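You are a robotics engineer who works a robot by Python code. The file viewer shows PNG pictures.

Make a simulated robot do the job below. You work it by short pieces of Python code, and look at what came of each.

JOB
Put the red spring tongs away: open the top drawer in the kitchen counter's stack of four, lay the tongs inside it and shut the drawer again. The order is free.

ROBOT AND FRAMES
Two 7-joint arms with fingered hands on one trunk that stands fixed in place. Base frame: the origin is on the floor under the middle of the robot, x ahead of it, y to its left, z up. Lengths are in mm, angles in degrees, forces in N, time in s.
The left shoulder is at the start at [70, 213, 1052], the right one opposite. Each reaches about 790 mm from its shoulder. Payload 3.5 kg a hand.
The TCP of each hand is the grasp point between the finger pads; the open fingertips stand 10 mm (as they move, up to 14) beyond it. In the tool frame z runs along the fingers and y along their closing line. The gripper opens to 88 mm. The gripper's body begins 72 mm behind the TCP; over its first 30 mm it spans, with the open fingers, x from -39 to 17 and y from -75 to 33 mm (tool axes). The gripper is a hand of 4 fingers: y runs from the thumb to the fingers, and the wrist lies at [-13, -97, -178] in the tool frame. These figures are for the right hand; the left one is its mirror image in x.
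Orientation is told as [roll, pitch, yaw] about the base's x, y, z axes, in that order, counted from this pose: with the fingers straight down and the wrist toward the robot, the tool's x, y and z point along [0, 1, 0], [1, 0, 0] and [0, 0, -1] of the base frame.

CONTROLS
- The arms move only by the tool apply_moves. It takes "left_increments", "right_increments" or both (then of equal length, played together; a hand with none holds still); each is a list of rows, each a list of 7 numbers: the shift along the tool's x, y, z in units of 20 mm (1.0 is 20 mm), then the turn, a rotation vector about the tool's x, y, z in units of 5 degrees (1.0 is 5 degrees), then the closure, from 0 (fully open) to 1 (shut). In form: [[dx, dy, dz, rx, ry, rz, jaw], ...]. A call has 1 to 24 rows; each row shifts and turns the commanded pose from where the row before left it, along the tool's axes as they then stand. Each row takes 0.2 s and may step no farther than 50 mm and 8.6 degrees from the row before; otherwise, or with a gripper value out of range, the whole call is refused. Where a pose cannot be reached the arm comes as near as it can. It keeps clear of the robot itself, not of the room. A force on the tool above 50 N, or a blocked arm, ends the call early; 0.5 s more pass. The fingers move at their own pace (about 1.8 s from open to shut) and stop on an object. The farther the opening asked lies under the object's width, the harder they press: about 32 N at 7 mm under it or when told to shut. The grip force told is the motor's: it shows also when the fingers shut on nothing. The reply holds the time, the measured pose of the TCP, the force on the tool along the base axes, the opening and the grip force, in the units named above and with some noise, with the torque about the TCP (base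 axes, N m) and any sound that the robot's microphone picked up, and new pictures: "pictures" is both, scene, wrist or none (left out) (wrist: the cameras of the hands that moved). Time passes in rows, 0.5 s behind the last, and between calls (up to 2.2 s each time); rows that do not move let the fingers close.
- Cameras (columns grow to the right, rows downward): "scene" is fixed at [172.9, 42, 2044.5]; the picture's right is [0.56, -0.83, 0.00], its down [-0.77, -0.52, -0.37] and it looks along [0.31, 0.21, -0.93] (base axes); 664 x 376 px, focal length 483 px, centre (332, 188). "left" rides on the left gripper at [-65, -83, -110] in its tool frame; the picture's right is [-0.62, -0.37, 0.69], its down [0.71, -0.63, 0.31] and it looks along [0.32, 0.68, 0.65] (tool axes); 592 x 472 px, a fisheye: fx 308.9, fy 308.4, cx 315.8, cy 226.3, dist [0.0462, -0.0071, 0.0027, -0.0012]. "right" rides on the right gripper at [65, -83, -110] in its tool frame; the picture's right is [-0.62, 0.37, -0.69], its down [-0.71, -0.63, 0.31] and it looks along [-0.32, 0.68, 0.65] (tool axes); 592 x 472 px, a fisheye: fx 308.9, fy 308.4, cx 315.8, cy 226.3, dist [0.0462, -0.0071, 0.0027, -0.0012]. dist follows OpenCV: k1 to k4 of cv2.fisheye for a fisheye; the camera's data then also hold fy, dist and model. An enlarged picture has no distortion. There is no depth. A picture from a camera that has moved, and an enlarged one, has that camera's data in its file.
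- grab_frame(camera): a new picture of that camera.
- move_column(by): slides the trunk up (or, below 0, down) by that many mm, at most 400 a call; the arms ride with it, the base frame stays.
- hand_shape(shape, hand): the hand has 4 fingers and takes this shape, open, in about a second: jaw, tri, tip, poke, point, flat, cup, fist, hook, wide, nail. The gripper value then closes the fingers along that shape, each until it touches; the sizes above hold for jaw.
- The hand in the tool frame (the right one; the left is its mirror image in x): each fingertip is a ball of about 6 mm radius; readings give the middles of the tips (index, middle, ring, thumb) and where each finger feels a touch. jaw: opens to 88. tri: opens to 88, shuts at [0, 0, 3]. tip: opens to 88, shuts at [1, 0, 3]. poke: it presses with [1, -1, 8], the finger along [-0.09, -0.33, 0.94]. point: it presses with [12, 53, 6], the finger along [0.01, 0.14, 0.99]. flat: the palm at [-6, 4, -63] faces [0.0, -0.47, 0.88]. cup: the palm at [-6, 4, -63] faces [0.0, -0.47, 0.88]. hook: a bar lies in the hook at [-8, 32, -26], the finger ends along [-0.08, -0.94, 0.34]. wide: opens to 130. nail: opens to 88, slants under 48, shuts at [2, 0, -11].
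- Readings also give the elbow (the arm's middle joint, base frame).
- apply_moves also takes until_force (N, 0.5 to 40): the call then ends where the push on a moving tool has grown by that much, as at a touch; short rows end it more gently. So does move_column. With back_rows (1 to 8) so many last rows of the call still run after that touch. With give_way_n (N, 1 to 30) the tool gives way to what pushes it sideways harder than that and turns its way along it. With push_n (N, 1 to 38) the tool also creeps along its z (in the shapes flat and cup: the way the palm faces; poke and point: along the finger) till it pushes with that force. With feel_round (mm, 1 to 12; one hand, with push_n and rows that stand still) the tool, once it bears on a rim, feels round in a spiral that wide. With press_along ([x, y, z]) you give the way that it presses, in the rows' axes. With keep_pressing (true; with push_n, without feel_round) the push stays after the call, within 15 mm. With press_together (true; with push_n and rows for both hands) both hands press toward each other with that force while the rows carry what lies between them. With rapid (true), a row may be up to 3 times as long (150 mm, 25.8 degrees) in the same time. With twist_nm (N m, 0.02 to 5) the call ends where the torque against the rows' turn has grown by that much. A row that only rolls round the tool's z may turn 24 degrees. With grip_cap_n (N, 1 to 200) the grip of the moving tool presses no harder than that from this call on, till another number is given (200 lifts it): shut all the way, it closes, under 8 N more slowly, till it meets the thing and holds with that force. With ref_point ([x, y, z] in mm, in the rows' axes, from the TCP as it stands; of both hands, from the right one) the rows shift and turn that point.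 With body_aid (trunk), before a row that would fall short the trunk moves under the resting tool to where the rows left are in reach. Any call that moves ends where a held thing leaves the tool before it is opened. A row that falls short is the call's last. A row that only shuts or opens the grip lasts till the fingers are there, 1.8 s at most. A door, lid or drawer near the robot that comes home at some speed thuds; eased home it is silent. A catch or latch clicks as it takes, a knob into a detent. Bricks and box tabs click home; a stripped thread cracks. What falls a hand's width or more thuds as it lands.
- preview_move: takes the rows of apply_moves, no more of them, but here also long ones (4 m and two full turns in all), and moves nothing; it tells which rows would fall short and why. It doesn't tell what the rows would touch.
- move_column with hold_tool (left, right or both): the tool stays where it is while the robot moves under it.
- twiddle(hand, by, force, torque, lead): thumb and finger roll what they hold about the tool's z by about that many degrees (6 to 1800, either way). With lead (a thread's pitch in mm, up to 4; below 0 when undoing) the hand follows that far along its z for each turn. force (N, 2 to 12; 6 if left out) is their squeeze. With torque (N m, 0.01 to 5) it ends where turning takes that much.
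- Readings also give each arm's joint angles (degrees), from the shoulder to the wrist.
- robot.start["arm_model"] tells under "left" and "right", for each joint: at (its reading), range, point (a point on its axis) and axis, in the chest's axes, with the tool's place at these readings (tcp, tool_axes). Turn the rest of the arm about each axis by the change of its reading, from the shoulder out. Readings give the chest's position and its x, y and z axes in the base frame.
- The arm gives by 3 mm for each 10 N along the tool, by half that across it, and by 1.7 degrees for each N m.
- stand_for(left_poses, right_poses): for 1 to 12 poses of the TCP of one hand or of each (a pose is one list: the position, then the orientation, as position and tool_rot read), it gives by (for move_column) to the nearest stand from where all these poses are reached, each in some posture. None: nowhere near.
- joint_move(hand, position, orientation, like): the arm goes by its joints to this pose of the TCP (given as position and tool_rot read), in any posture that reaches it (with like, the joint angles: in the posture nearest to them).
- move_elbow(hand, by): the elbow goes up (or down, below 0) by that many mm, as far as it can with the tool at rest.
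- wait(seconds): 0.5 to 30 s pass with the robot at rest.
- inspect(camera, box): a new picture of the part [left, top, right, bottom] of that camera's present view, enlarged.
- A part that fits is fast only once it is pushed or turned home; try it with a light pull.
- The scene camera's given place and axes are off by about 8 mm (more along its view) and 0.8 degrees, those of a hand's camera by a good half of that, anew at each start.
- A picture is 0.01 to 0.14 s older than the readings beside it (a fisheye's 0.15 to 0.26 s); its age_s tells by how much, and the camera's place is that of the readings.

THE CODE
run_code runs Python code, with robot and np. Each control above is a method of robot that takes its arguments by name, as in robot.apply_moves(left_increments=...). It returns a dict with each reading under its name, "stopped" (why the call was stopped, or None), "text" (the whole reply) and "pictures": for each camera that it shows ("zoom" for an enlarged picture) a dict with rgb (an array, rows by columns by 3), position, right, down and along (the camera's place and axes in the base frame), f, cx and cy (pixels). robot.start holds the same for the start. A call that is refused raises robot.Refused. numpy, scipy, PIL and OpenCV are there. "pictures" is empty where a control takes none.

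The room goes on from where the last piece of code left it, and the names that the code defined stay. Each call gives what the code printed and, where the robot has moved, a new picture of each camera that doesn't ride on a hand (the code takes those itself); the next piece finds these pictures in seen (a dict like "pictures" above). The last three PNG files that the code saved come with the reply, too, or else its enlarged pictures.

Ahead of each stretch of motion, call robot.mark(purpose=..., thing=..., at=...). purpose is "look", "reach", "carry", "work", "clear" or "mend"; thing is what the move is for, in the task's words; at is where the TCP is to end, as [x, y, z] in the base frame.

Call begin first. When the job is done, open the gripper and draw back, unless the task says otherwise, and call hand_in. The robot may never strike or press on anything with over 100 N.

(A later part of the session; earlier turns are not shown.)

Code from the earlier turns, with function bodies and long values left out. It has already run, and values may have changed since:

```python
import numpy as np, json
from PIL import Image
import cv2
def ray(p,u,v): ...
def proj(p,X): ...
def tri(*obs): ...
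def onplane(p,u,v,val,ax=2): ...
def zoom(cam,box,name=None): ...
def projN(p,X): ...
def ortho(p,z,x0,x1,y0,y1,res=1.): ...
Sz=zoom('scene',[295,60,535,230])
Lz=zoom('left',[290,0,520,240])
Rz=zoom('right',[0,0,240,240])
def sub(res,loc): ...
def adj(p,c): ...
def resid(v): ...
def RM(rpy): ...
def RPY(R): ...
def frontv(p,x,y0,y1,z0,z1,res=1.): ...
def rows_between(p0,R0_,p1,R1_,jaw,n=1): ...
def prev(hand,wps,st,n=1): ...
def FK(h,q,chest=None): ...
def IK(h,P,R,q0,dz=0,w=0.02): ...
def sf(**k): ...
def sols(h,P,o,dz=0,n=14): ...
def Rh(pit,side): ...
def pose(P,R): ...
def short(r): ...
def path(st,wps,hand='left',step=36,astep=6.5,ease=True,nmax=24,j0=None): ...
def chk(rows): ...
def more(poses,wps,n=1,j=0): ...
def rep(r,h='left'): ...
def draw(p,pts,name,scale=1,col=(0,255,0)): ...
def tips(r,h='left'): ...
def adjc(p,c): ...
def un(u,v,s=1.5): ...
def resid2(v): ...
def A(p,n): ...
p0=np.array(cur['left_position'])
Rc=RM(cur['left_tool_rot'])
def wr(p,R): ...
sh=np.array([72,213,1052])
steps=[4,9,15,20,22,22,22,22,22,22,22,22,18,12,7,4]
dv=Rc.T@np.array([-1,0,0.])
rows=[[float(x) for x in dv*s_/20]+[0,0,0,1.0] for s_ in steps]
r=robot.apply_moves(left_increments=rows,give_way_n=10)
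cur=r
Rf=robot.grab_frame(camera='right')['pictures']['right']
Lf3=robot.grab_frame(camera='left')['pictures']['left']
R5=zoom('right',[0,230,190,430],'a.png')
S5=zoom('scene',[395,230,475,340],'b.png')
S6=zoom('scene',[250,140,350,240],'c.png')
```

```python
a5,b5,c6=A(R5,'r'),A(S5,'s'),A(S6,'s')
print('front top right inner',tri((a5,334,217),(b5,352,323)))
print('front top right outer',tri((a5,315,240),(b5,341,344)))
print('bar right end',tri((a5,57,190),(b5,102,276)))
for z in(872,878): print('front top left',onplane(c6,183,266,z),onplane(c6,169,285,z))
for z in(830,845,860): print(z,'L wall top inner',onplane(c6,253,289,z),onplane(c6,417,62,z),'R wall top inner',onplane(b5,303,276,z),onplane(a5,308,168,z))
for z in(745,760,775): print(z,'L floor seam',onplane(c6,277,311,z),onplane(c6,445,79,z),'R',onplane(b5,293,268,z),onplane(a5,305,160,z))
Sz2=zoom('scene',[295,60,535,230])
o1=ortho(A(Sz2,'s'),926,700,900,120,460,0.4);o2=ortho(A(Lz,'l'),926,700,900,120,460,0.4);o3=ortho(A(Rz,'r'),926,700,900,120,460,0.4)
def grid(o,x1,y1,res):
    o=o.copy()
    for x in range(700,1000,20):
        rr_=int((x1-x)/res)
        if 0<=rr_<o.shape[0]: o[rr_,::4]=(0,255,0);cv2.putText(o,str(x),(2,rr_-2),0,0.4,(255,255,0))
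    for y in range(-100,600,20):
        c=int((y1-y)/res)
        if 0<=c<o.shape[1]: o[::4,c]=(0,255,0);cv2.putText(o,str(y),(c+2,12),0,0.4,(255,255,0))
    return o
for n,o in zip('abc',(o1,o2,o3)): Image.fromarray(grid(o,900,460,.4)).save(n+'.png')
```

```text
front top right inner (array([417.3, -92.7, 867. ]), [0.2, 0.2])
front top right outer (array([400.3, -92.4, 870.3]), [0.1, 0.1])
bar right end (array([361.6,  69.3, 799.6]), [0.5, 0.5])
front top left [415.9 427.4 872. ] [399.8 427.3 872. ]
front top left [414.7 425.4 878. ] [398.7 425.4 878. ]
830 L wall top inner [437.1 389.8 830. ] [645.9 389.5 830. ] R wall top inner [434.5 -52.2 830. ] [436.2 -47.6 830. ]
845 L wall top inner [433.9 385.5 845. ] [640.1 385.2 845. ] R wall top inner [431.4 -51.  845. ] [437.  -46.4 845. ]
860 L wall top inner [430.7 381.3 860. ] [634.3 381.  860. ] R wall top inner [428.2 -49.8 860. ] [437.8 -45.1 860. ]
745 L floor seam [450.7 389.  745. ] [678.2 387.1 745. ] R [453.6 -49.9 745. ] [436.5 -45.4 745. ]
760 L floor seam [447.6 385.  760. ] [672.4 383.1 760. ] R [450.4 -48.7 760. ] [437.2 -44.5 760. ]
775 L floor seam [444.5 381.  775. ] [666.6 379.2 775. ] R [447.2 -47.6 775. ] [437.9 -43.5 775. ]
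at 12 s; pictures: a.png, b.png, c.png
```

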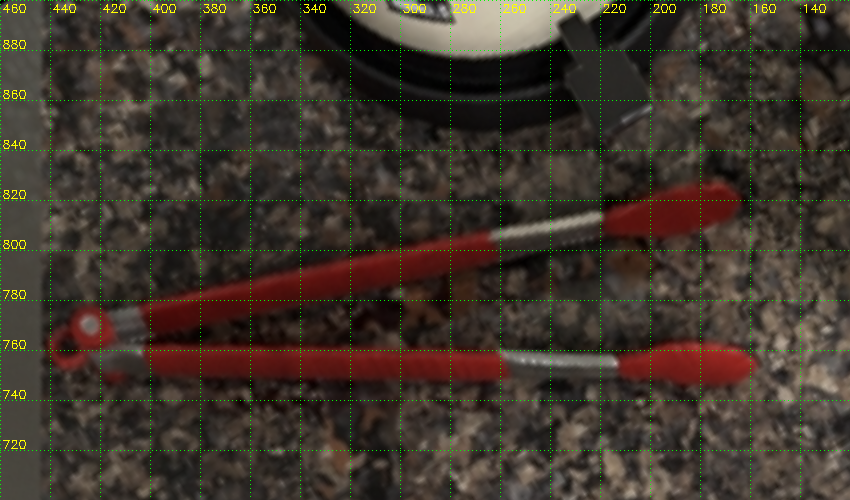

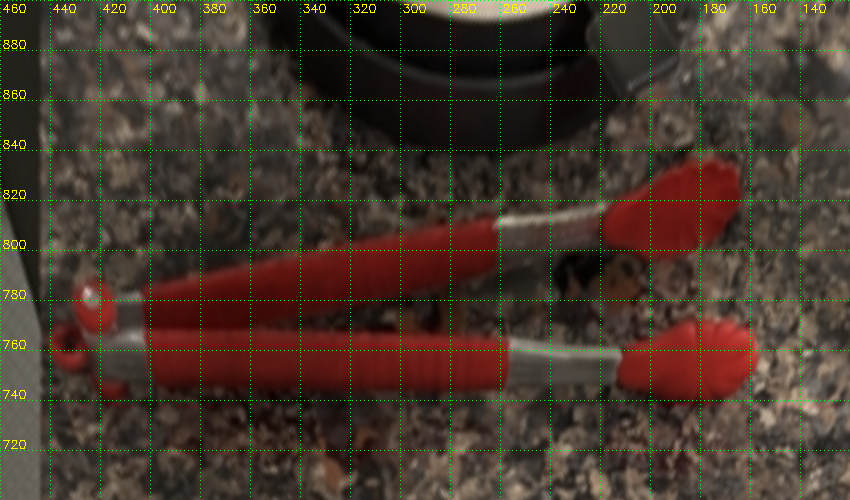

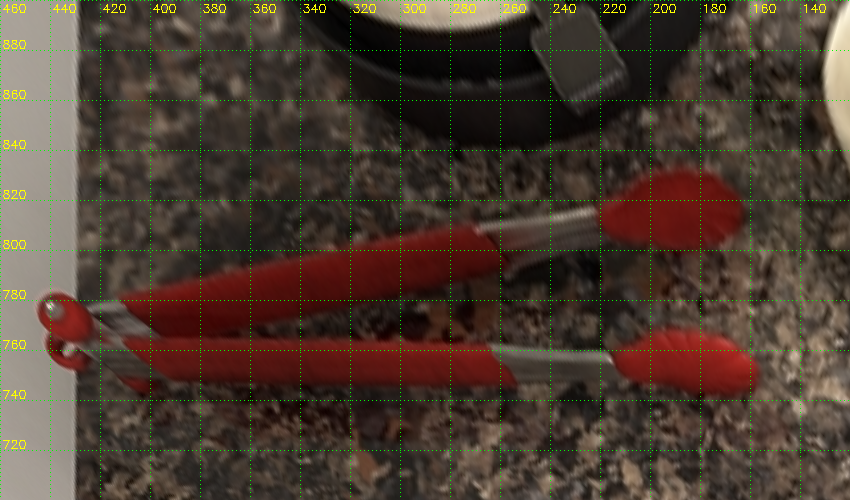

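```python
e=np.array(cur['left_position']);Rc=RM(cur['left_tool_rot'])
RT=RM([0,-11,6])
rel,prel=path(cur,[(e+[-24,0,12],Rc,0.5)],step=14,ease=False)
rel=[[0,0,0,0,0,0,0.5]]+rel
fake={'left_position':prel[-1][0],'left_tool_rot':RPY(prel[-1][1])}
for dy in(130,145):
  W=[(e+[-30,dy*.45,42],Rh(-60,-24),0.5),(e+[-25,dy*.85,105],Rh(-56,-33),0.5),(e+[40,dy,165],Rh(-44,-27),0.45),([540,320,1000],Rh(-28,-12),0.38),([700,316,992],RM([0,-14,5]),0.3),([765,313,968],RT,0.3)]
  rows,poses=path(fake,W,step=38,astep=7,nmax=21)
  print(chk(rows),short(robot.preview_move(left_increments=rel+rows[:20]+more(poses[:20],[([773,313,927],RT)]))))
print(len(rel))
for p,R in poses: print(p.round(),RPY(R).round(),wr(p,R).round(),(p+R@[-65,-83,-110]).round(),(p+R@[0,-30,4]).round())
```

```text
(19, np.float64(39.4), np.float64(6.0)) left hand would fall short: row 15, 16, 17, 18, 19, 20, 21, 22, 23, 24 (row 15: joint 2, 3 at its end (1 is at the shoulder); short by 25.0 mm and 4.0 degrees; another posture of the arm reaches the last pose; with body_aid the robot looks for a place from whi
Traceback (most recent call last):
  File "code23", line 10, in <module>
    print(chk(rows),short(robot.preview_move(left_increments=rel+rows[:20]+more(poses[:20],[([773,313,927],RT)]))))
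                          ~~~~~~~~~~~~~~~~~~^^^^^^^^^^^^^^^^^^^^^^^^^^^^^^^^^^^^^^^^^^^^^^^^^^^^^^^^^^^^^^^^^^^^^
Refused: the rows must be a list of 1 to 24 entries
at 12 s; pictures: scene
```

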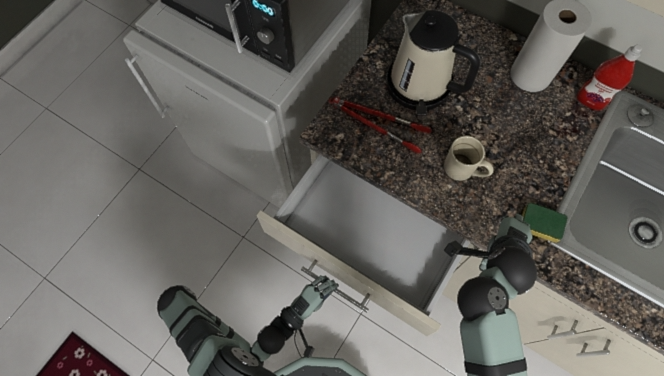

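```python
rel1=more([(e,Rc)],[(e+[-24,0,12],Rc)],1,0.5)
good=[]
import itertools
for dy,sd,pt in itertools.product((70,100,130),(-30,-40,-50),(-50,-62)):
  W=[(e+[-30,dy*.45,42],Rh(-60,(sd-15)/2),0.5),(e+[-22,dy*.85,100],Rh(pt,sd),0.5),(e+[40,dy,150],Rh(pt+8,sd+6),0.45),([540,173+dy*.5+70,985],Rh(-30,-14),0.38),([700,316,990],RM([0,-14,5]),0.3),([765,313,968],RT,0.3)]
  rows,poses=path(fake,W,step=38,astep=7,nmax=22)
  t=short(robot.preview_move(left_increments=rel1+rows+more(poses,[([773,313,927],RT)])))
  print(dy,sd,pt,chk(rows)[0],int(min(np.linalg.norm(wr(*p)-sh) for p in poses)),t[27:150] if 'short' in t else t)
```

```text
70 -30 -50 18 195  row 4, 5, 6, 7, 8, 9, 10, 11, 12, 13, 14, 15, 16, 17 (row 4: joint 4 at its end (1 is at the shoulder); short by 24.0 mm a
70 -30 -62 18 209  row 5, 6, 7, 8, 9, 10, 11, 12, 13, 14, 15, 16, 17 (row 5: joint 4 at its end (1 is at the shoulder); short by 34.0 mm and 
70 -40 -50 19 225  row 7, 8, 9, 10, 11 (row 7: joint 4 at its end (1 is at the shoulder); short by 29.0 mm and 4.0 degrees; another posture o
70 -40 -62 20 239 every row is in reach
70 -50 -50 22 254 every row is in reach
70 -50 -62 22 254 every row is in reach
100 -30 -50 18 214  row 5, 6, 7, 8, 9, 10, 11, 12, 13, 14, 15, 16, 17 (row 5: joint 4 at its end (1 is at the shoulder); short by 34.0 mm and 
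100 -30 -62 18 228  row 7, 8, 9, 10, 11, 12, 13, 14 (row 7: joint 4 at its end (1 is at the shoulder); short by 39.0 mm and 5.0 degrees; anoth
100 -40 -50 19 245 every row is in reach
100 -40 -62 20 253 every row is in reach
100 -50 -50 22 254 every row is in reach
100 -50 -62 22 254 every row is in reach
130 -30 -50 19 234  row 7, 8, 9, 14, 15, 16, 17, 18, 19, 20, 21 (row 7: joint 4 at its end (1 is at the shoulder); short by 31.0 mm and 4.0 de
130 -30 -62 19 248 every row is in reach
130 -40 -50 19 254 every row is in reach
130 -40 -62 20 253 every row is in reach
130 -50 -50 22 254 every row is in reach
130 -50 -62 22 254 every row is in reach
at 12 s; pictures: scene
```

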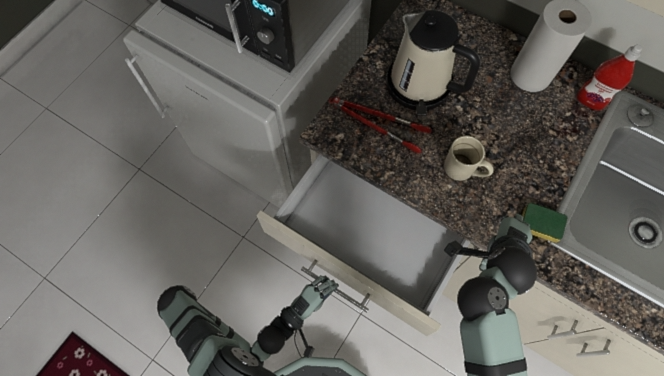

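```python
BOX={'front':([400,-93,730],[418,428,873]),'bar':([355,68,795],[368,268,811]),'post':([362,242,797],[400,254,810]),'lwall':([417,383,740],[660,400,850]),'boxf':([417,-50,740],[438,400,850]),'counter':([626,-900,876],[1250,452,911]),'fridge':([560,480,0],[1200,1000,900])}
def dbox(X,b): return np.linalg.norm(np.maximum(np.maximum(np.array(b[0])-X,X-np.array(b[1])),0))
def handpts(w):
    h=w/2+6
    return {'thumb':([0,-h,3],8),'thumb2':([0,-h-6,-25],11),'thumb3':([-3,-38,-60],18),'idx':([-5,h,3],7),'ring':([23,h,1],7),'pip':([25,h*.6+22,-25],9),'pipi':([-7,h*.6+22,-25],9),'palm':([12,0,-80],33),'palm2':([12,-45,-105],35),'cam':([-65,-83,-110],25),'wrist':([13,-97,-178],48)}
def clear(poses,ws,q0=None,boxes=BOX):
    q=q0
    for (p,R),w in zip(poses,ws):
        ds=[(dbox(p+R@np.array(c),b)-r_,n,bn) for n,(c,r_) in handpts(w).items() for bn,b in boxes.items()]
        m=min(ds);s_=''
        if q is not None:
            q,er=IK('left',p,R,q,0,0.02);pts=FK('left',q)[2]
            fa=min((dbox(pts[3]*(1-t)+t*pts[5],b)-55,bn) for t in np.linspace(0,1,8) for bn,b in boxes.items())
            s_=f'q {q.round()} elbow {pts[3].round()} forearm {fa[0]:.0f} {fa[1]} err {er:.1f}'
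        print(p.round(),f'{m[0]:.0f}',m[1:],s_)
dy,sd,pt=100,-40,-60
W=[(e+[-31,dy*.45,42],Rh(-60,(sd-15)/2),0.5),(e+[-24,dy*.85,100],Rh(pt,sd),0.5),(e+[38,dy,153],Rh(pt+8,sd+6),0.45),([540,293,988],Rh(-30,-14),0.38),([700,314,990],RM([0,-14,5]),0.3),([765,313,968],RT,0.3)]
rows,poses=path(fake,W,step=38,astep=7,nmax=22)
print(short(robot.preview_move(left_increments=rel1+rows+more(poses,[([773,313,927],RT)]))))
clear(poses,[88*(1-r_[6]) for r_ in rows],np.array(cur['left_joint angles']))
```

```text
every row is in reach
[342. 182. 812.] 15 ('ring', 'bar') q [  12.   64.   77.  140.  -84.   -9. -157.] elbow [ 96. 466. 900.] forearm 153 bar err 0.0
[339. 200. 823.] 20 ('thumb', 'bar') q [  13.   73.   77.  140.  -80.  -13. -146.] elbow [ 90. 485. 938.] forearm 152 bar err 0.0
[337. 222. 842.] 22 ('thumb', 'bar') q [  16.   83.   78.  139.  -76.  -17. -132.] elbow [ 81. 501. 988.] forearm 151 bar err 0.0
[340. 245. 872.] 30 ('ring', 'front') q [  19.   93.   81.  137.  -71.  -23. -114.] elbow [  69.  508. 1039.] forearm 156 bar err 0.0
[346. 260. 902.] 45 ('ring', 'front') q [  21.  100.   84.  137.  -69.  -24. -105.] elbow [  59.  508. 1072.] forearm 162 front err 0.0
[370. 267. 928.] 45 ('thumb', 'front') q [ 24. 106.  91. 140. -62. -17. -99.] elbow [  49.  504. 1100.] forearm 148 front err 0.0
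[402. 273. 948.] 43 ('thumb', 'front') q [ 27. 110. 101. 140. -51.  -5. -91.] elbow [  42.  500. 1119.] forearm 135 front err 0.0
[430. 278. 961.] 55 ('thumb', 'front') q [ 29. 111. 112. 140. -39.   4. -83.] elbow [  40.  497. 1129.] forearm 130 front err 0.0
[459. 282. 972.] 70 ('thumb', 'front') q [ 29. 111. 127. 137. -23.  11. -73.] elbow [  44.  496. 1134.] forearm 133 front err 0.0
[488. 286. 981.] 90 ('thumb', 'front') q [ 26. 107. 145. 134.  -1.  16. -63.] elbow [  60.  499. 1126.] forearm 143 front err 0.0
[519. 290. 986.] 108 ('ring', 'counter') q [ 47.  88. 147. 127.  35.  20. -60.] elbow [ 105.  507. 1053.] forearm 154 front err 0.0
[551. 295. 988.] 91 ('ring', 'counter') q [ 60.  75. 145. 119.  55.  23. -60.] elbow [ 164.  492. 1025.] forearm 161 front err 0.0
[585. 300. 989.] 81 ('ring', 'counter') q [ 70.  64. 141. 107.  67.  28. -63.] elbow [ 215.  469. 1024.] forearm 155 front err 0.0
[622. 306. 990.] 65 ('thumb', 'counter') q [ 78.  55. 136.  94.  72.  32. -68.] elbow [ 256.  442. 1034.] forearm 150 front err 0.0
[658. 311. 990.] 57 ('thumb', 'counter') q [ 85.  47. 131.  78.  73.  35. -75.] elbow [ 288.  413. 1051.] forearm 151 front err 0.0
[694. 314. 990.] 59 ('thumb', 'counter') q [ 90.  39. 127.  61.  70.  35. -83.] elbow [ 313.  380. 1070.] forearm 159 front err 0.0
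[728. 314. 984.] 55 ('thumb', 'counter') q [ 95.  31. 124.  41.  63.  32. -94.] elbow [ 334.  341. 1090.] forearm 170 front err 0.0
[753. 313. 973.] 44 ('thumb', 'counter') q [  98.   20.  128.   18.   54.   31. -111.] elbow [ 349.  293. 1107.] forearm 164 counter err 0.1
[765. 313. 968.] 39 ('thumb', 'counter') q [  97.   16.  147.    6.   41.   41. -135.] elbow [ 353.  276. 1113.] forearm 159 counter err 0.3
at 12 s; pictures: scene
```

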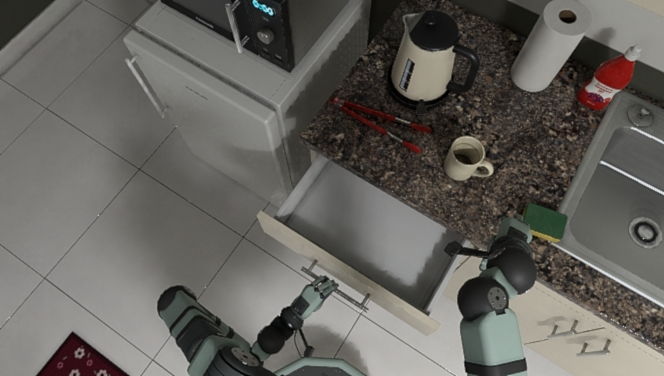

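```python
for pit in(-11,-13,-15,-17):
  for P in([773,313,927],[762,313,962]):
    for q0 in([100,25,90,35,40,10,-90],[112,15,10,40,0,-10,-15]):
        q,er=IK('left',np.array(P,float)-[3,0,0],RM([0,pit,6]),np.array(q0,float),0,0.01);print(pit,P,q.round(),round(er,1))
```

```text
-11 [773, 313, 927] [102.  13.  50.  16.  39. -22. -57.] 0.0
-11 [773, 313, 927] [112.  12.   7.  36.   6. -27. -13.] 0.0
-11 [762, 313, 962] [105.  15.  63.  17.  49. -15. -69.] 0.0
-11 [762, 313, 962] [118.  12.   7.  42.   8. -27. -13.] 0.0
-13 [773, 313, 927] [100.  16.  77.  16.  46.  -5. -78.] 0.0
-13 [773, 313, 927] [113.  13.   8.  41.   6. -22. -13.] 0.0
-13 [762, 313, 962] [102.  21.  91.  23.  53.   7. -85.] 0.0
-13 [762, 313, 962] [120.  13.   7.  46.   7. -23. -14.] 0.0
-15 [773, 313, 927] [ 97.  23.  92.  28.  47.   9. -85.] 0.0
-15 [773, 313, 927] [115.  13.   8.  45.   6. -18. -14.] 0.0
-15 [762, 313, 962] [101.  26.  93.  33.  51.  11. -82.] 0.0
-15 [762, 313, 962] [121.  14.   7.  50.   7. -19. -14.] 0.0
-17 [773, 313, 927] [ 96.  27.  93.  36.  45.  12. -82.] 0.0
-17 [773, 313, 927] [116.  14.   8.  48.   6. -14. -14.] 0.0
-17 [762, 313, 962] [100.  29.  93.  40.  49.  14. -80.] 0.0
-17 [762, 313, 962] [122.  14.   7.  53.   7. -15. -14.] 0.0
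at 12 s; pictures: none, as the robot has not moved
```

```python
robot.mark(purpose='clear',thing='top drawer handle',at=[float(x) for x in e+[-24,0,12]])
r=robot.apply_moves(left_increments=rel);rep(r);cur=r
if r['stopped'] is None:
    RT=RM([0,-15,6])
    W=[(e+[-31,dy*.45,42],Rh(-60,(sd-15)/2),0.5),(e+[-24,dy*.85,100],Rh(pt,sd),0.5),(e+[38,dy,153],Rh(pt+8,sd+6),0.45),([540,293,988],Rh(-30,-14),0.38),([695,312,988],RM([0,-17,5]),0.3),([762,313,964],RT,0.3)]
    rows,poses=path(cur,W,step=38,astep=7,nmax=22)
    t=short(robot.preview_move(left_increments=rows+more(poses,[([773,313,927],RM([0,-13,6]))])));print(t,chk(rows))
    if 'every row' in t:
        robot.mark(purpose='reach',thing='red spring tongs',at=[773,313,928])
        r=robot.apply_moves(left_increments=rows);rep(r);cur=r
Lf4=robot.grab_frame(camera='left')['pictures']['left'];Image.fromarray(Lf4['rgb']).save('a.png')
R7=zoom('right',[40,0,200,120],'b.png')
```

```text
stopped None
  time_s 15.9
  left_position [344.6, 172.7, 812.9]
  left_tool_rot [-15.0, -60.1, 0.1]
  left_ft_force [-0.4, -0.1, -0.3]
  left_torque [-0.02, -0.03, -0.01]
  left_width 42.9
  left_grasp_force 0.1
  left_shape jaw
  left_fingertips [[-5.1, 27.5, 3.5], [8.9, 28.1, 3.7], [22.8, 28.5, -0.7], [0.1, -29.1, 3.0]]
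  left_joint angles [6.9, 60.4, 83.4, 140.3, -82.6, -8.2, -162.1]
  left_elbow [86.0, 456.9, 880.7]
  chest position [2.0, 0.8, 1050.3]
 * left joints allow a turn about the tool's z of [30.0, -30.0]
every row is in reach (19, np.float64(38.6), np.float64(8.0))
stopped None
  time_s 21.1
  left_position [760.5, 312.1, 960.7]
  left_tool_rot [0.0, -14.7, 6.1]
  left_ft_force [0.3, -1.0, -0.3]
  left_torque [-0.02, 0.01, 0.0]
  left_width 64.4
  left_grasp_force 0.1
  left_shape jaw
  left_fingertips [[-5.0, 36.9, 3.8], [9.0, 35.9, 2.2], [23.9, 37.5, 0.6], [0.8, -37.3, 3.7]]
  left_joint angles [97.2, 25.8, 107.6, 31.1, 52.6, 19.9, -92.5]
  left_elbow [341.3, 316.8, 1099.2]
  chest position [3.5, 0.7, 1053.2]
 * left joints allow a turn about the tool's z of [10.0, -50.0]
at 21 s; pictures: scene, a.png, b.png
```

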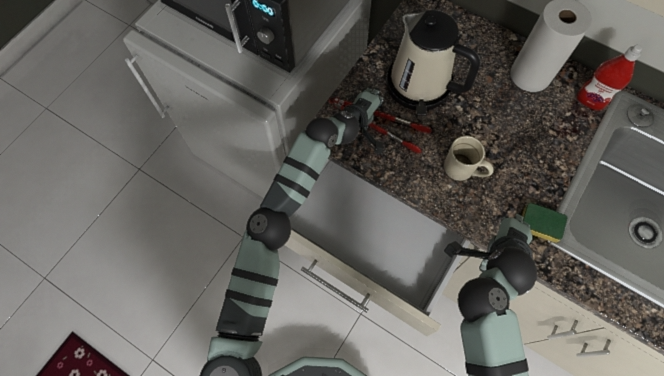

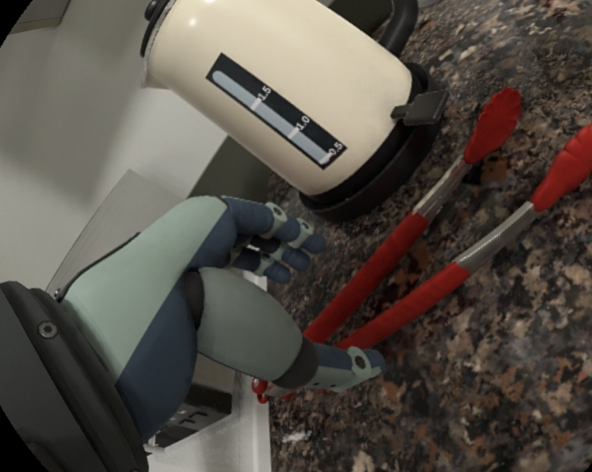

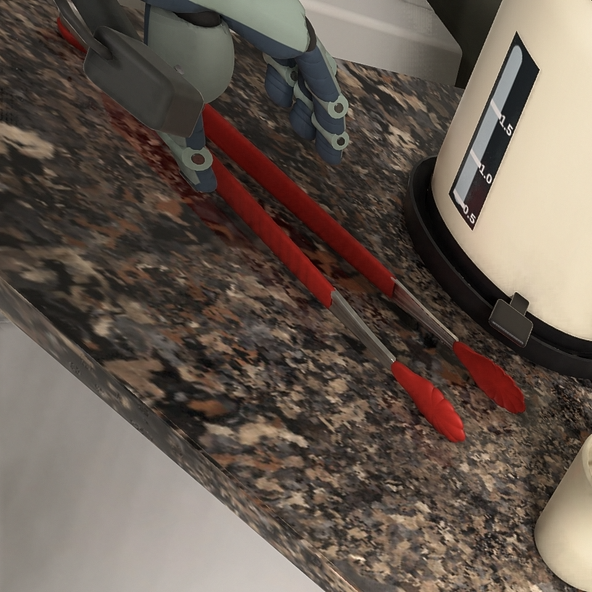

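```python
L7=zoom('left',[300,80,592,460],'a.png')
a7=A(L7,'l')
def gray(o): return cv2.GaussianBlur(cv2.cvtColor(o,cv2.COLOR_RGB2GRAY).astype(np.float32),(0,0),1.2)
for nm,p in(('s',Sz),('l',Lz),('r',Rz)):
    out=[]
    for z in(903,906,909,912,915):
        g0=gray(ortho(a7,z,670,735,220,340));g1=gray(ortho(A(p,nm),z,655,750,205,355))
        res=cv2.matchTemplate(g1,g0,cv2.TM_CCOEFF_NORMED);_,m,_,loc=cv2.minMaxLoc(res);sl=sub(res,loc)
        out.append((z,round(m,2),None if sl is None else np.round(np.array(sl)-15,1).tolist()))
    print(nm,out)
Image.fromarray(grid(ortho(A(Lf4,'l'),925,700,900,120,460,0.4),900,460,.4)).save('b.png')
T=tips(cur);draw(A(Lf4,'l'),T,'c.png',2);print(T.round())
```

```text
s [(903, 0.83, [-0.8999999761581421, -2.299999952316284]), (906, 0.89, [-1.100000023841858, -1.600000023841858]), (909, 0.93, [-1.2999999523162842, -1.0]), (912, 0.93, [-1.5, -0.4000000059604645]), (915, 0.91, [-1.7999999523162842, 0.20000000298023224])]
l [(903, 0.87, [1.600000023841858, -6.699999809265137]), (906, 0.89, [0.5, -4.599999904632568]), (909, 0.92, [-0.6000000238418579, -2.4000000953674316]), (912, 0.93, [-1.7000000476837158, -0.30000001192092896]), (915, 0.91, [-2.799999952316284, 1.7999999523162842])]
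r [(903, 0.88, [-5.599999904632568, -4.0]), (906, 0.92, [-4.0, -2.700000047683716]), (909, 0.93, [-2.5, -1.399999976158142]), (912, 0.95, [-1.0, -0.20000000298023224]), (915, 0.92, [0.5, 1.100000023841858])]
[[797. 311. 966.]
 [795. 325. 968.]
 [794. 340. 970.]
 [725. 309. 948.]]
at 21 s; pictures: a.png, b.png, c.png
```

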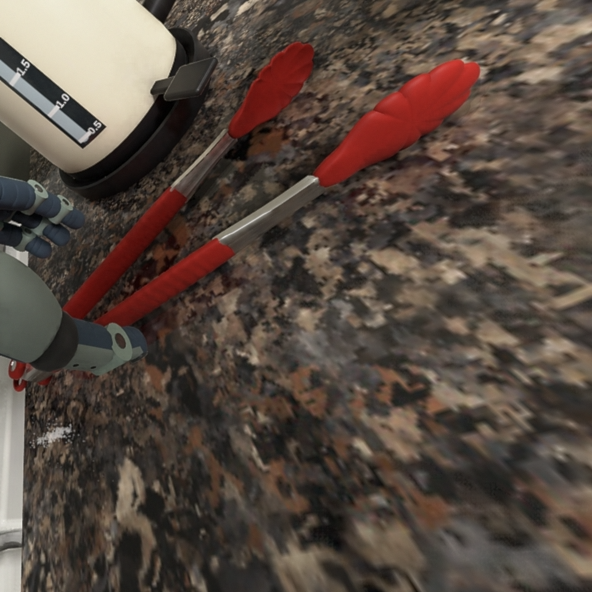

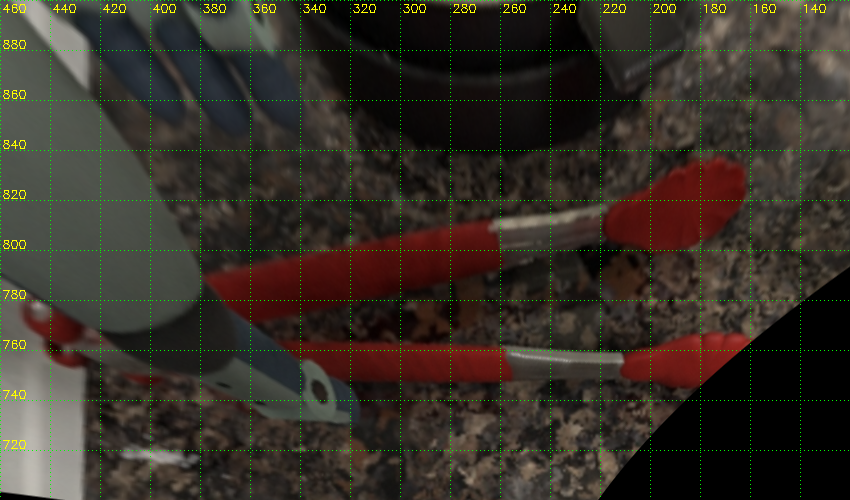

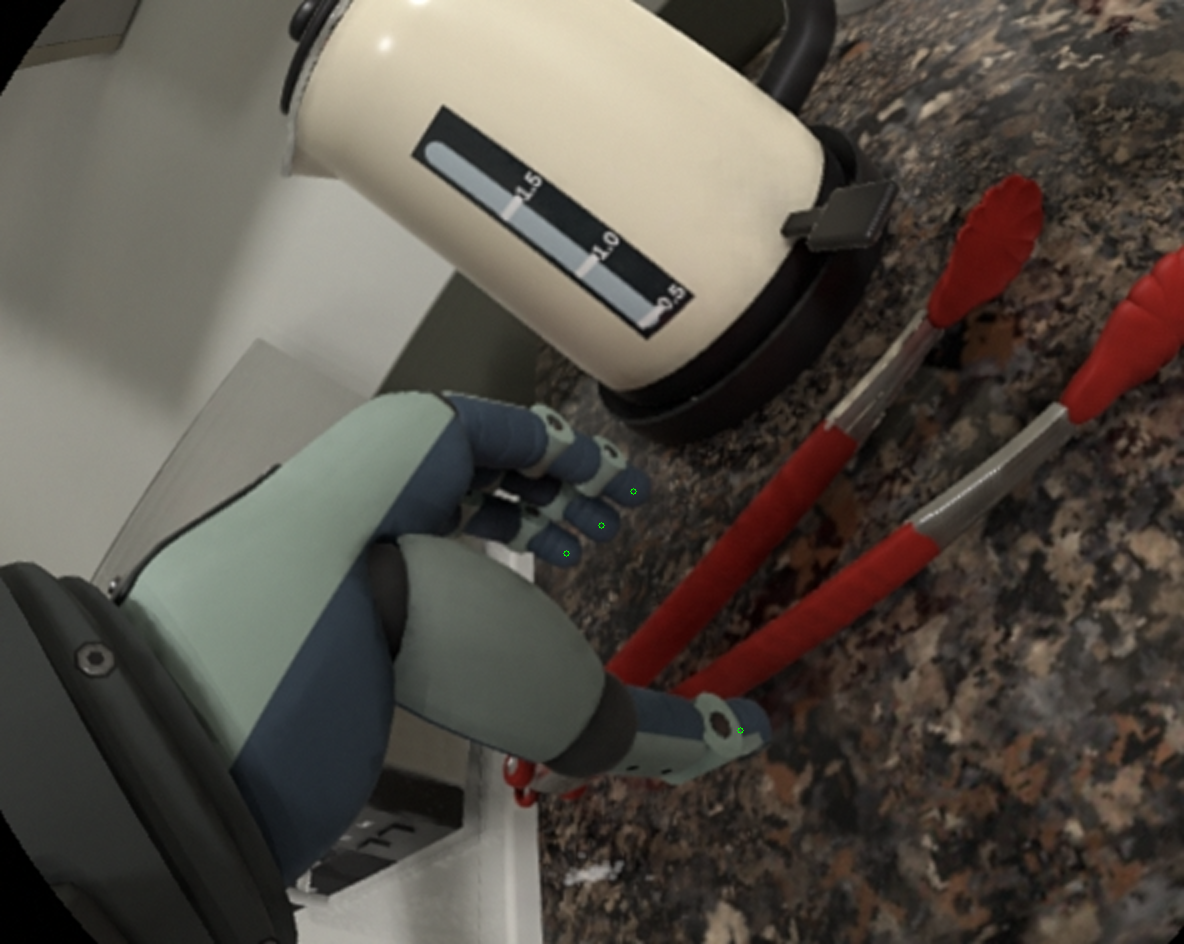

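```python
for pit in(-9,-10,-11,-12,-13):
    RG=RM([0,pit,6])
    rows,poses=path(cur,[([771,311,947],RM([0,(pit-14.7)/2,6]),0.36),([773.5,310,930],RG,0.36)],step=12,j0=0.3)
    print(pit,chk(rows),short(robot.preview_move(left_increments=rows+more(poses,[([773.5,310,927],RG),([765,308,950],RG),([740,300,975],RG),([640,250,985],RM([0,-8,3])),([562,215,950],RM([0,-6,0])),([560,210,780],RM([0,-5,0]))],2))))
```

```text
-9 (6, np.float64(7.9), np.float64(1.4)) left hand would fall short: row 4, 5, 6, 7, 8, 10 (row 4: joint 3, 4 at its end (1 is at the shoulder); short by 4.0 mm and 1.0 degrees; another posture of the arm reaches the last pose; with body_aid the robot looks for a place from which the rows are in reac
-10 (6, np.float64(7.9), np.float64(1.1)) left hand would fall short: row 5, 6, 7, 8 (row 5: joint 3 at its end (1 is at the shoulder); short by 7.0 mm and 1.0 degrees; another posture of the arm reaches the last pose; with body_aid the robot looks for a place from which the rows are in reach)
-11 (6, np.float64(7.9), np.float64(0.9)) every row is in reach
-12 (6, np.float64(7.9), np.float64(0.6)) every row is in reach
-13 (6, np.float64(7.9), np.float64(0.4)) every row is in reach
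at 21 s; pictures: scene
```

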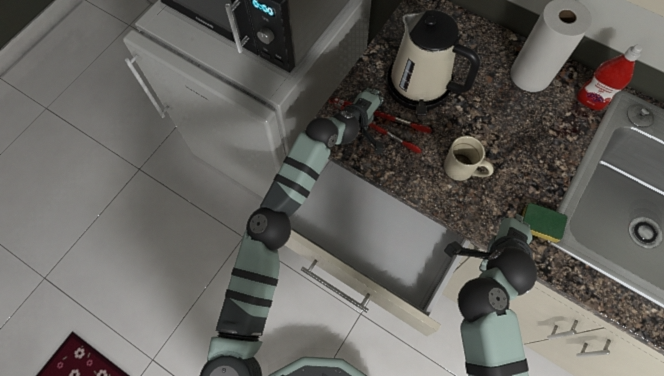

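```python
RG=RM([0,-12,6])
rows,poses=path(cur,[([771,311,947],RM([0,-13,6]),0.35),([773,310,930],RG,0.35)],step=12,j0=0.3)
robot.mark(purpose='reach',thing='red spring tongs',at=[773,310,930])
r=robot.apply_moves(left_increments=rows,until_force=5);rep(r);cur=r
print(tips(cur).round(1))
L8=zoom('left',[240,190,440,410],'a.png');R8=zoom('right',[60,0,150,80],'b.png')
```

```text
stopped None
  time_s 23.9
  left_position [771.9, 310.8, 932.3]
  left_tool_rot [-0.1, -12.5, 6.0]
  left_ft_force [1.3, -0.2, 0.3]
  left_torque [0.01, -0.02, 0.02]
  left_width 56.1
  left_grasp_force 0.1
  left_shape jaw
  left_fingertips [[-5.3, 34.9, 4.0], [9.2, 34.9, 2.8], [23.1, 35.6, -0.5], [-0.3, -35.7, 1.9]]
  left_joint angles [92.9, 17.3, 135.8, 12.4, 43.2, 32.4, -123.1]
  left_elbow [354.3, 281.1, 1087.9]
  chest position [4.1, 1.1, 1050.7]
 * left joints allow a turn about the tool's z of [0.0, -40.0]
[[807.2 309.2 936. ]
 [805.4 323.6 937.1]
 [804.  337.4 940.5]
 [737.7 306.9 922.7]]
at 24 s; pictures: scene, a.png, b.png
```

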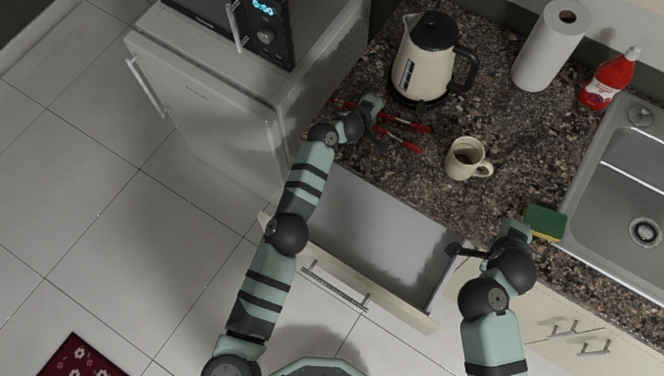

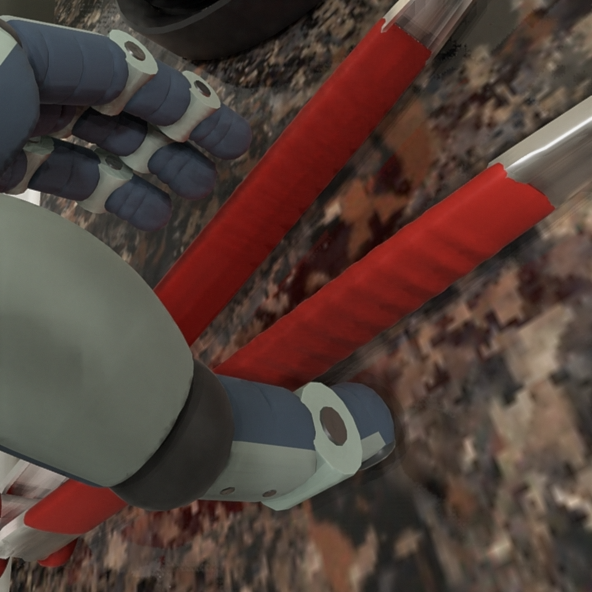

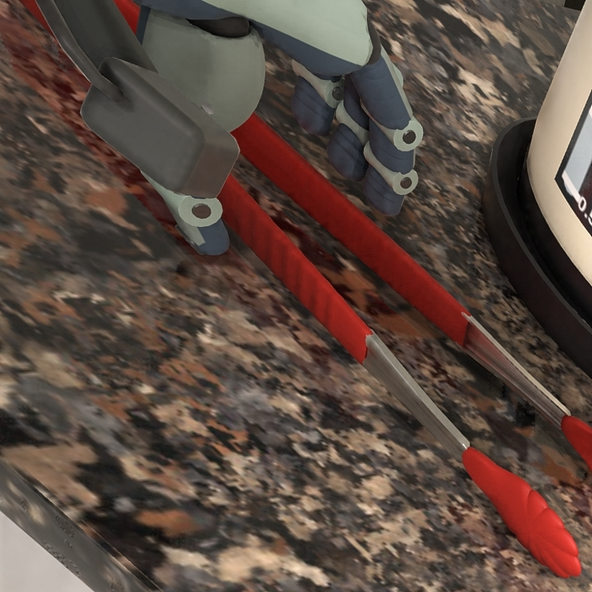

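```python
l8,r8=A(L8,'l'),A(R8,'r')
print('far top',tri((l8,386,22),(r8,468,315)),'far bot',tri((l8,432,52),(r8,463,347)))
print('near top',tri((l8,503,165),(r8,370,335)),'near bot',tri((l8,555,207),(r8,363,362)))
print('idx',tri((l8,226,136),(r8,388,198)),'thumb',tri((l8,357,425),(r8,210,236)))
for pit in(-12.5,-13,-13.5):
    rows,poses=path(cur,[([772.5,310.5,927],RM([0,pit,6]),0.38)],step=3,ease=False,j0=0.35)
    print(pit,chk(rows),short(robot.preview_move(left_increments=rows)))
```

```text
far top (array([799.2, 260.6, 936.2]), [0.3, 0.3]) far bot (array([799.4, 259.9, 921. ]), [0.0, 0.0])
near top (array([751.8, 255.6, 936.8]), [0.5, 0.5]) near bot (array([750. , 255.7, 923.7]), [0.1, 0.1])
idx (array([813.1, 311.9, 933.7]), [0.0, 0.0]) thumb (array([736.5, 303.1, 926.3]), [0.4, 0.4])
-12.5 (2, np.float64(2.7), np.float64(0.1)) every row is in reach
-13 (2, np.float64(2.7), np.float64(0.3)) every row is in reach
-13.5 (2, np.float64(2.7), np.float64(0.5)) every row is in reach
at 24 s; pictures: scene
```

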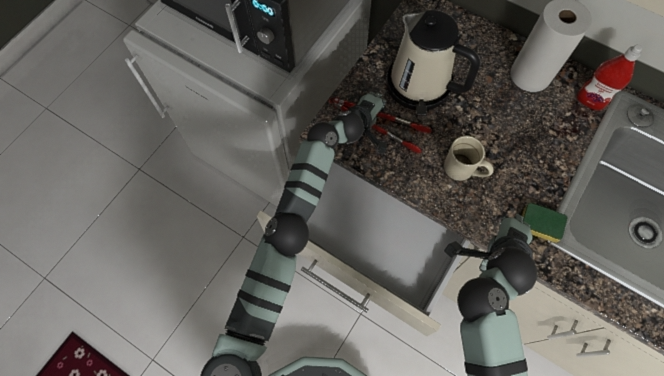

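```python
rows,poses=path(cur,[([772,310.5,927.3],RM([0,-12.6,6]),0.44)],step=3,ease=False,j0=0.36)
rows+=[[0,0,0,0,0,0,1.0]]
robot.mark(purpose='reach',thing='red spring tongs',at=[772,310.5,927.3])
r=robot.apply_moves(left_increments=rows,grip_cap_n=18);rep(r);cur=r
print(tips(cur).round(1))
L9=zoom('left',[240,150,520,410],'a.png');R9=zoom('right',[40,0,190,110],'b.png')
```

```text
stopped None
  time_s 26.0
  left_position [773.9, 310.3, 927.5]
  left_tool_rot [-0.2, -12.4, 6.0]
  left_ft_force [1.1, -0.7, -0.7]
  left_torque [-0.01, -0.01, 0.01]
  left_width 21.5
  left_grasp_force 13.2
  left_shape jaw
  left_fingertips [[-4.9, 13.8, 2.1], [8.7, 12.6, 0.6], [22.9, 19.1, -0.7], [-0.9, -7.3, -0.4]]
  left_touch [[-5.2, 9.9, 1.6], [9.3, 9.3, -0.2], None, [-1.2, -3.2, 0.2]]
  left_joint angles [92.5, 17.4, 135.6, 12.7, 43.1, 32.3, -122.7]
  left_elbow [359.8, 282.0, 1083.2]
  chest position [5.1, 1.6, 1049.0]
 * left joints allow a turn about the tool's z of [0.0, -40.0]
[[788.3 306.9 928.4]
 [785.4 320.3 929.6]
 [789.9 335.  932.2]
 [766.8 308.7 926.3]]
at 26 s; pictures: scene, a.png, b.png
```

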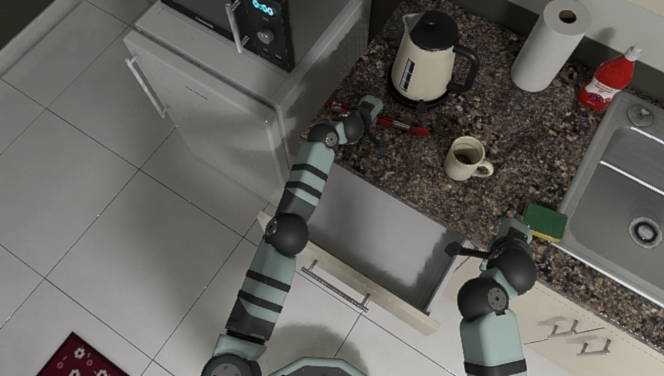

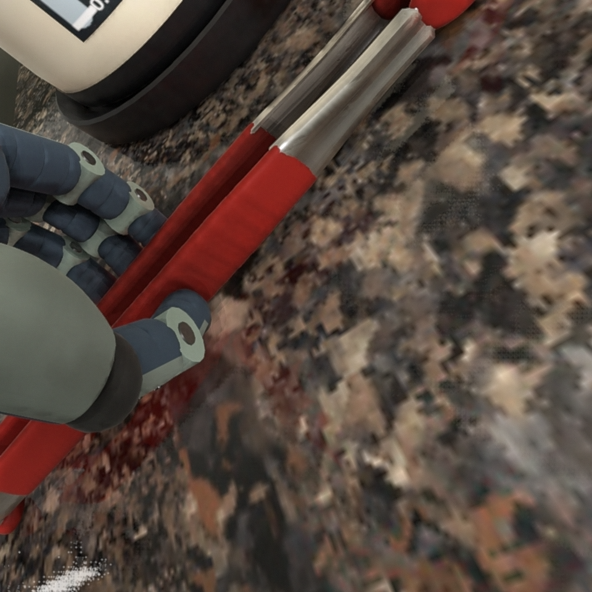

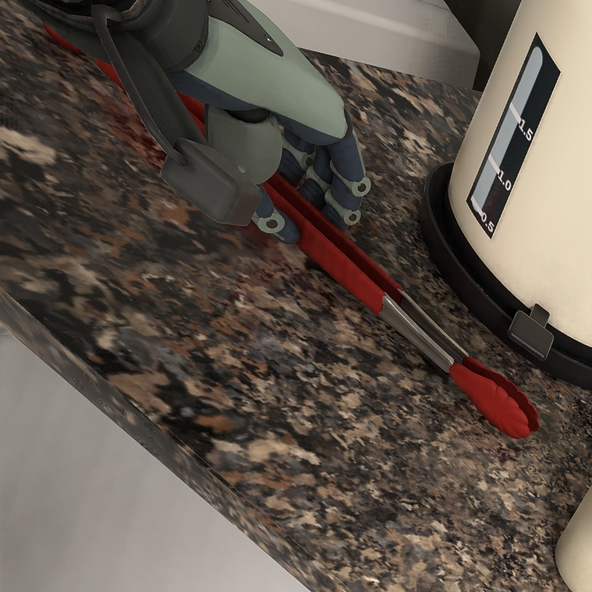

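```python
RG=RM(cur['left_tool_rot'])
rows,poses=path(cur,[([769,310,945],RM([0,-13,6]),1),([750,309,966],RM([0,-13,5]),1),([715,305,976],RM([0,-12,3]),1)],step=16)
print(chk(rows),short(robot.preview_move(left_increments=rows)))
robot.mark(purpose='carry',thing='red spring tongs',at=[560,210,778])
r=robot.apply_moves(left_increments=rows,grip_cap_n=22);rep(r);cur=r
Lf5=robot.grab_frame(camera='left')['pictures']['left'];Image.fromarray(Lf5['rgb']).save('a.png');R10=zoom('right',[0,0,170,130],'b.png');S10=zoom('scene',[280,80,440,190],'c.png')
```

```text
(8, np.float64(14.0), np.float64(0.8)) every row is in reach
stopped None
  time_s 28.9
  left_position [714.9, 303.9, 976.9]
  left_tool_rot [0.1, -12.1, 3.1]
  left_ft_force [0.0, 0.2, -1.0]
  left_torque [0.02, -0.03, -0.01]
  left_width 10.8
  left_grasp_force 22.0
  left_shape jaw
  left_fingertips [[-4.7, 11.8, 3.1], [9.3, 10.1, 2.6], [22.7, 13.5, -0.7], [1.0, -8.3, 1.2]]
  left_touch [[-5.1, 8.3, 2.1], [8.8, 8.6, 2.0], [23.1, 8.7, -1.4], [1.6, -4.1, 1.6]]
  left_joint angles [97.3, 35.2, 111.9, 51.7, 64.3, 24.6, -83.4]
  left_elbow [323.4, 362.7, 1094.0]
  chest position [5.0, 1.7, 1049.4]
 * left joints allow a turn about the tool's z of [30.0, -70.0]
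at 29 s; pictures: scene, a.png, b.png, c.png
```

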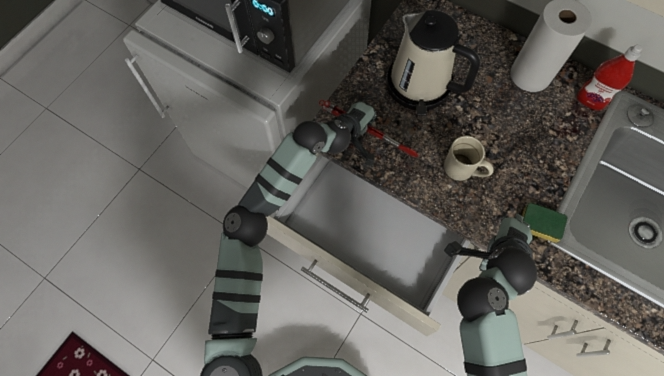

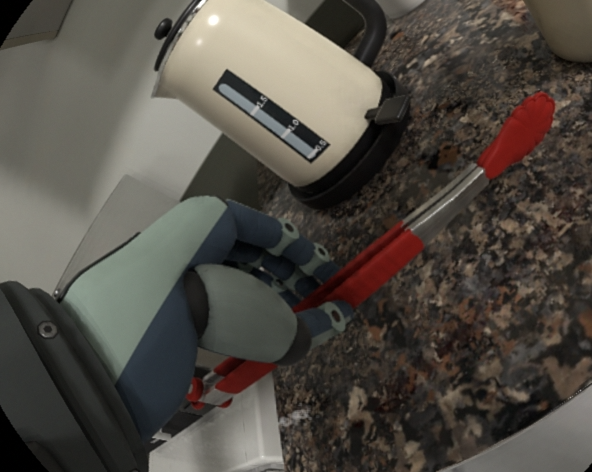

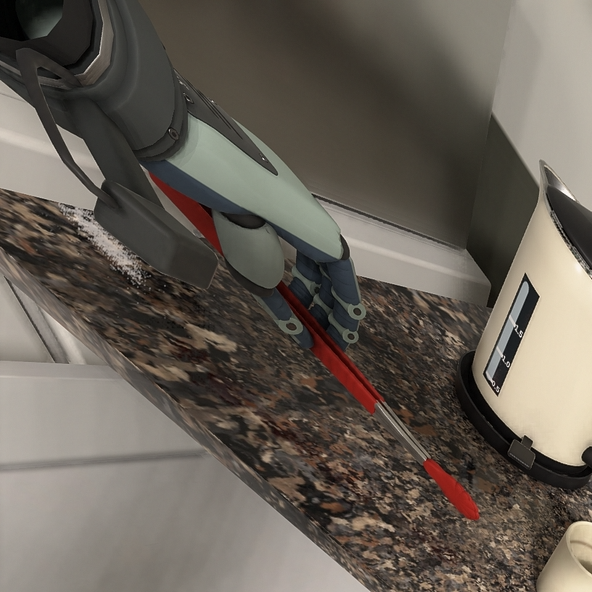

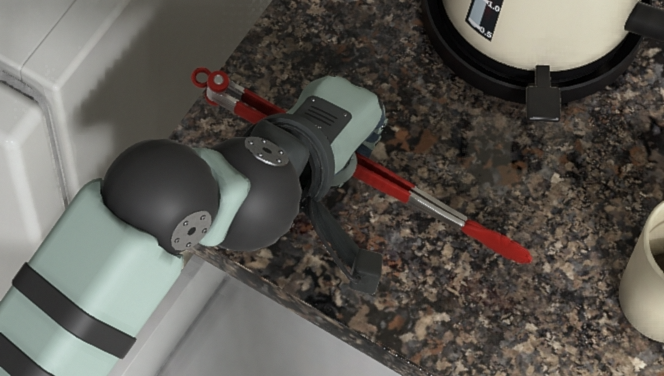

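```python
l5,r10,s10=A(Lf5,'l'),A(R10,'r'),A(S10,'s')
tp=tri((l5,551,97),(r10,477,517),(s10,532,260));hg=tri((l5,193,386),(s10,218,79));nk=tri((l5,484,173),(r10,427,464),(s10,465,226))
print(tp,hg,nk)
pc=np.array(cur['left_position']);Rc=RM(cur['left_tool_rot'])
print('tool frame',(Rc.T@(tp[0]-pc)).round(),(Rc.T@(hg[0]-pc)).round(),(Rc.T@(nk[0]-pc)).round())
# drawer floor seam (left wall) from right cam and scene
for z in(750,760,770,780): print(z,onplane(r10,5,468,z),onplane(r10,195,455,z),onplane(c6,277,311,z),onplane(c6,445,79,z))
for z in(835,845,855): print(z,onplane(r10,5,376,z),onplane(r10,120,379,z),onplane(c6,253,289,z))
```

```text
(array([726. , 155.9, 954.9]), [0.9, 1.6, 1.3]) (array([ 708. ,  412.2, 1002.7]), [0.8, 0.8]) (array([722. , 209.6, 958.9]), [0.5, 0.7, 1.0])
tool frame [-148.   -2.   22.] [109.   4. -25.] [-95.  -2.  18.]
750 [562.9 401.7 750. ] [672.8 399.3 750. ] [449.7 387.6 750. ] [676.2 385.8 750. ]
760 [560.9 393.8 760. ] [668.7 391.5 760. ] [447.6 385.  760. ] [672.4 383.1 760. ]
770 [558.9 385.9 770. ] [664.7 383.6 770. ] [445.5 382.3 770. ] [668.5 380.5 770. ]
780 [556.9 378.  780. ] [660.6 375.8 780. ] [443.4 379.7 780. ] [664.7 377.8 780. ]
835 [593.  398.4 835. ] [646.4 398.3 835. ] [436.  388.4 835. ]
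845 [589.9 389.1 845. ] [642.1 388.9 845. ] [433.9 385.5 845. ]
855 [586.9 379.7 855. ] [637.8 379.6 855. ] [431.8 382.7 855. ]
at 29 s; pictures: none, as the robot has not moved
```

```python
RP=RM([-7,-3,0])
W=[([645,280,978],RM([-3,-9,2]),1),([578,235,955],RM([-6,-6,0]),1),([558,212,890],RM([-7,-4,0]),1),([556,208,812],RP,1)]
rows,poses=path(cur,W,step=26)
print(chk(rows),short(robot.preview_move(left_increments=rows+more(poses,[([556,208,785],RP)]))))
clear(poses+[(np.array([556,208,790.]),RP)],[12]*len(rows)+[60],np.array(cur['left_joint angles']))
for p,R in poses: print([round(min(dbox(p+R@np.array(c),b) for b in BOX.values())-18) for c in([-150,-2,22],[125,0,-12])],end=' ')
```

```text
(15, np.float64(26.1), np.float64(1.5)) every row is in reach
[707. 302. 977.] 53 ('thumb', 'counter') q [ 97.  36. 112.  54.  66.  25. -82.] elbow [ 320.  365. 1093.] forearm 173 counter err 0.0
[689. 297. 978.] 53 ('thumb', 'counter') q [ 96.  39. 114.  60.  69.  25. -77.] elbow [ 313.  377. 1089.] forearm 174 front err 0.0
[667. 289. 978.] 54 ('thumb', 'counter') q [ 95.  42. 115.  68.  73.  26. -72.] elbow [ 305.  389. 1086.] forearm 174 front err 0.0
[646. 281. 978.] 54 ('thumb', 'counter') q [ 94.  44. 117.  75.  77.  25. -66.] elbow [ 298.  399. 1083.] forearm 174 front err 0.0
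[625. 269. 976.] 54 ('thumb', 'counter') q [ 94.  46. 118.  81.  80.  25. -61.] elbow [ 292.  406. 1080.] forearm 174 front err 0.0
[604. 256. 970.] 52 ('ring', 'counter') q [ 92.  48. 119.  88.  83.  24. -55.] elbow [ 286.  413. 1076.] forearm 172 front err 0.0
[586. 242. 961.] 49 ('ring', 'counter') q [ 92.  49. 119.  94.  84.  23. -50.] elbow [ 282.  418. 1072.] forearm 169 front err 0.0
[575. 232. 951.] 47 ('ring', 'counter') q [ 91.  49. 118.  98.  84.  23. -46.] elbow [ 280.  420. 1070.] forearm 166 front err 0.0
[566. 223. 932.] 44 ('ring', 'counter') q [ 89.  50. 117. 102.  83.  24. -43.] elbow [ 279.  421. 1061.] forearm 154 front err 0.0
[560. 215. 908.] 35 ('pip', 'counter') q [ 86.  50. 116. 104.  81.  25. -42.] elbow [ 278.  423. 1049.] forearm 138 front err 0.0
[558. 211. 884.] 32 ('pip', 'counter') q [ 83.  51. 115. 105.  78.  27. -42.] elbow [ 276.  425. 1038.] forearm 121 front err 0.0
[557. 210. 862.] 32 ('pip', 'counter') q [ 80.  51. 114. 106.  75.  29. -44.] elbow [ 274.  426. 1027.] forearm 102 front err 0.0
[556. 209. 838.] 34 ('pipi', 'counter') q [ 77.  52. 113. 106.  71.  31. -45.] elbow [ 271.  427. 1017.] forearm 82 front err 0.0
[556. 208. 821.] 41 ('palm', 'counter') q [ 74.  52. 112. 105.  68.  32. -47.] elbow [ 268.  428. 1008.] forearm 66 front err 0.0
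[556. 208. 812.] 41 ('palm', 'counter') q [ 73.  52. 112. 105.  67.  33. -48.] elbow [ 267.  428. 1004.] forearm 58 front err 0.0
[556. 208. 790.] 32 ('cam', 'front') q [ 71.  52. 110. 104.  62.  34. -51.] elbow [264. 429. 994.] forearm 37 front err 0.0
[27, 59] [29, 58] [32, 56] [35, 55] [35, 51] [36, 47] [41, 46] [45, 46] [45, 44] [50, 48] [52, 38] [55, 30] [65, 31] [75, 31] [81, 31]
at 29 s; pictures: scene
```

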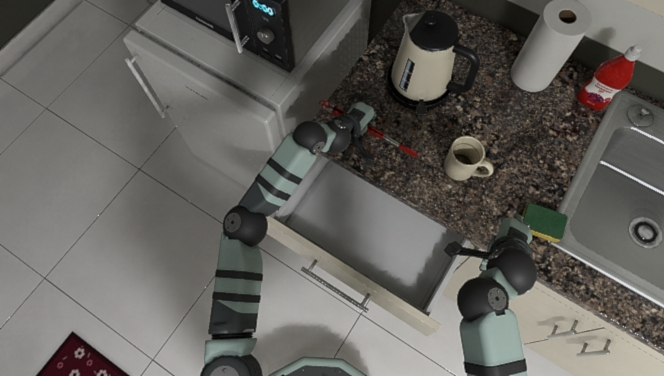

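```python
W[-1]=([556,208,818],RP,1)
rows,poses=path(cur,W,step=26)
robot.mark(purpose='carry',thing='red spring tongs',at=[556,208,794])
r=robot.apply_moves(left_increments=rows);rep(r);cur=r
Lf6=robot.grab_frame(camera='left')['pictures']['left'];Image.fromarray(Lf6['rgb']).save('a.png');R11=zoom('right',[0,90,190,330],'b.png');S11=zoom('scene',[270,140,470,310],'c.png')
```

```text
stopped None
  time_s 32.4
  left_position [553.8, 209.2, 817.0]
  left_tool_rot [-6.8, -2.9, 0.0]
  left_ft_force [0.3, -0.5, -1.3]
  left_torque [0.05, -0.01, 0.08]
  left_width 10.4
  left_grasp_force 21.8
  left_shape jaw
  left_fingertips [[-2.0, 10.9, 3.5], [9.8, 10.1, 1.0], [23.8, 11.0, -1.4], [-0.7, -8.3, 0.9]]
  left_touch [[-2.7, 8.8, 2.3], [8.4, 5.6, 1.8], None, [-0.3, -4.4, 1.7]]
  left_joint angles [95.1, 53.3, 83.1, 107.4, 56.1, 26.0, -40.5]
  left_elbow [268.0, 433.6, 1063.2]
  chest position [4.0, 1.4, 1051.4]
 * left joints allow a turn about the tool's z of [240.0, -250.0]
at 32 s; pictures: scene, a.png, b.png, c.png
```

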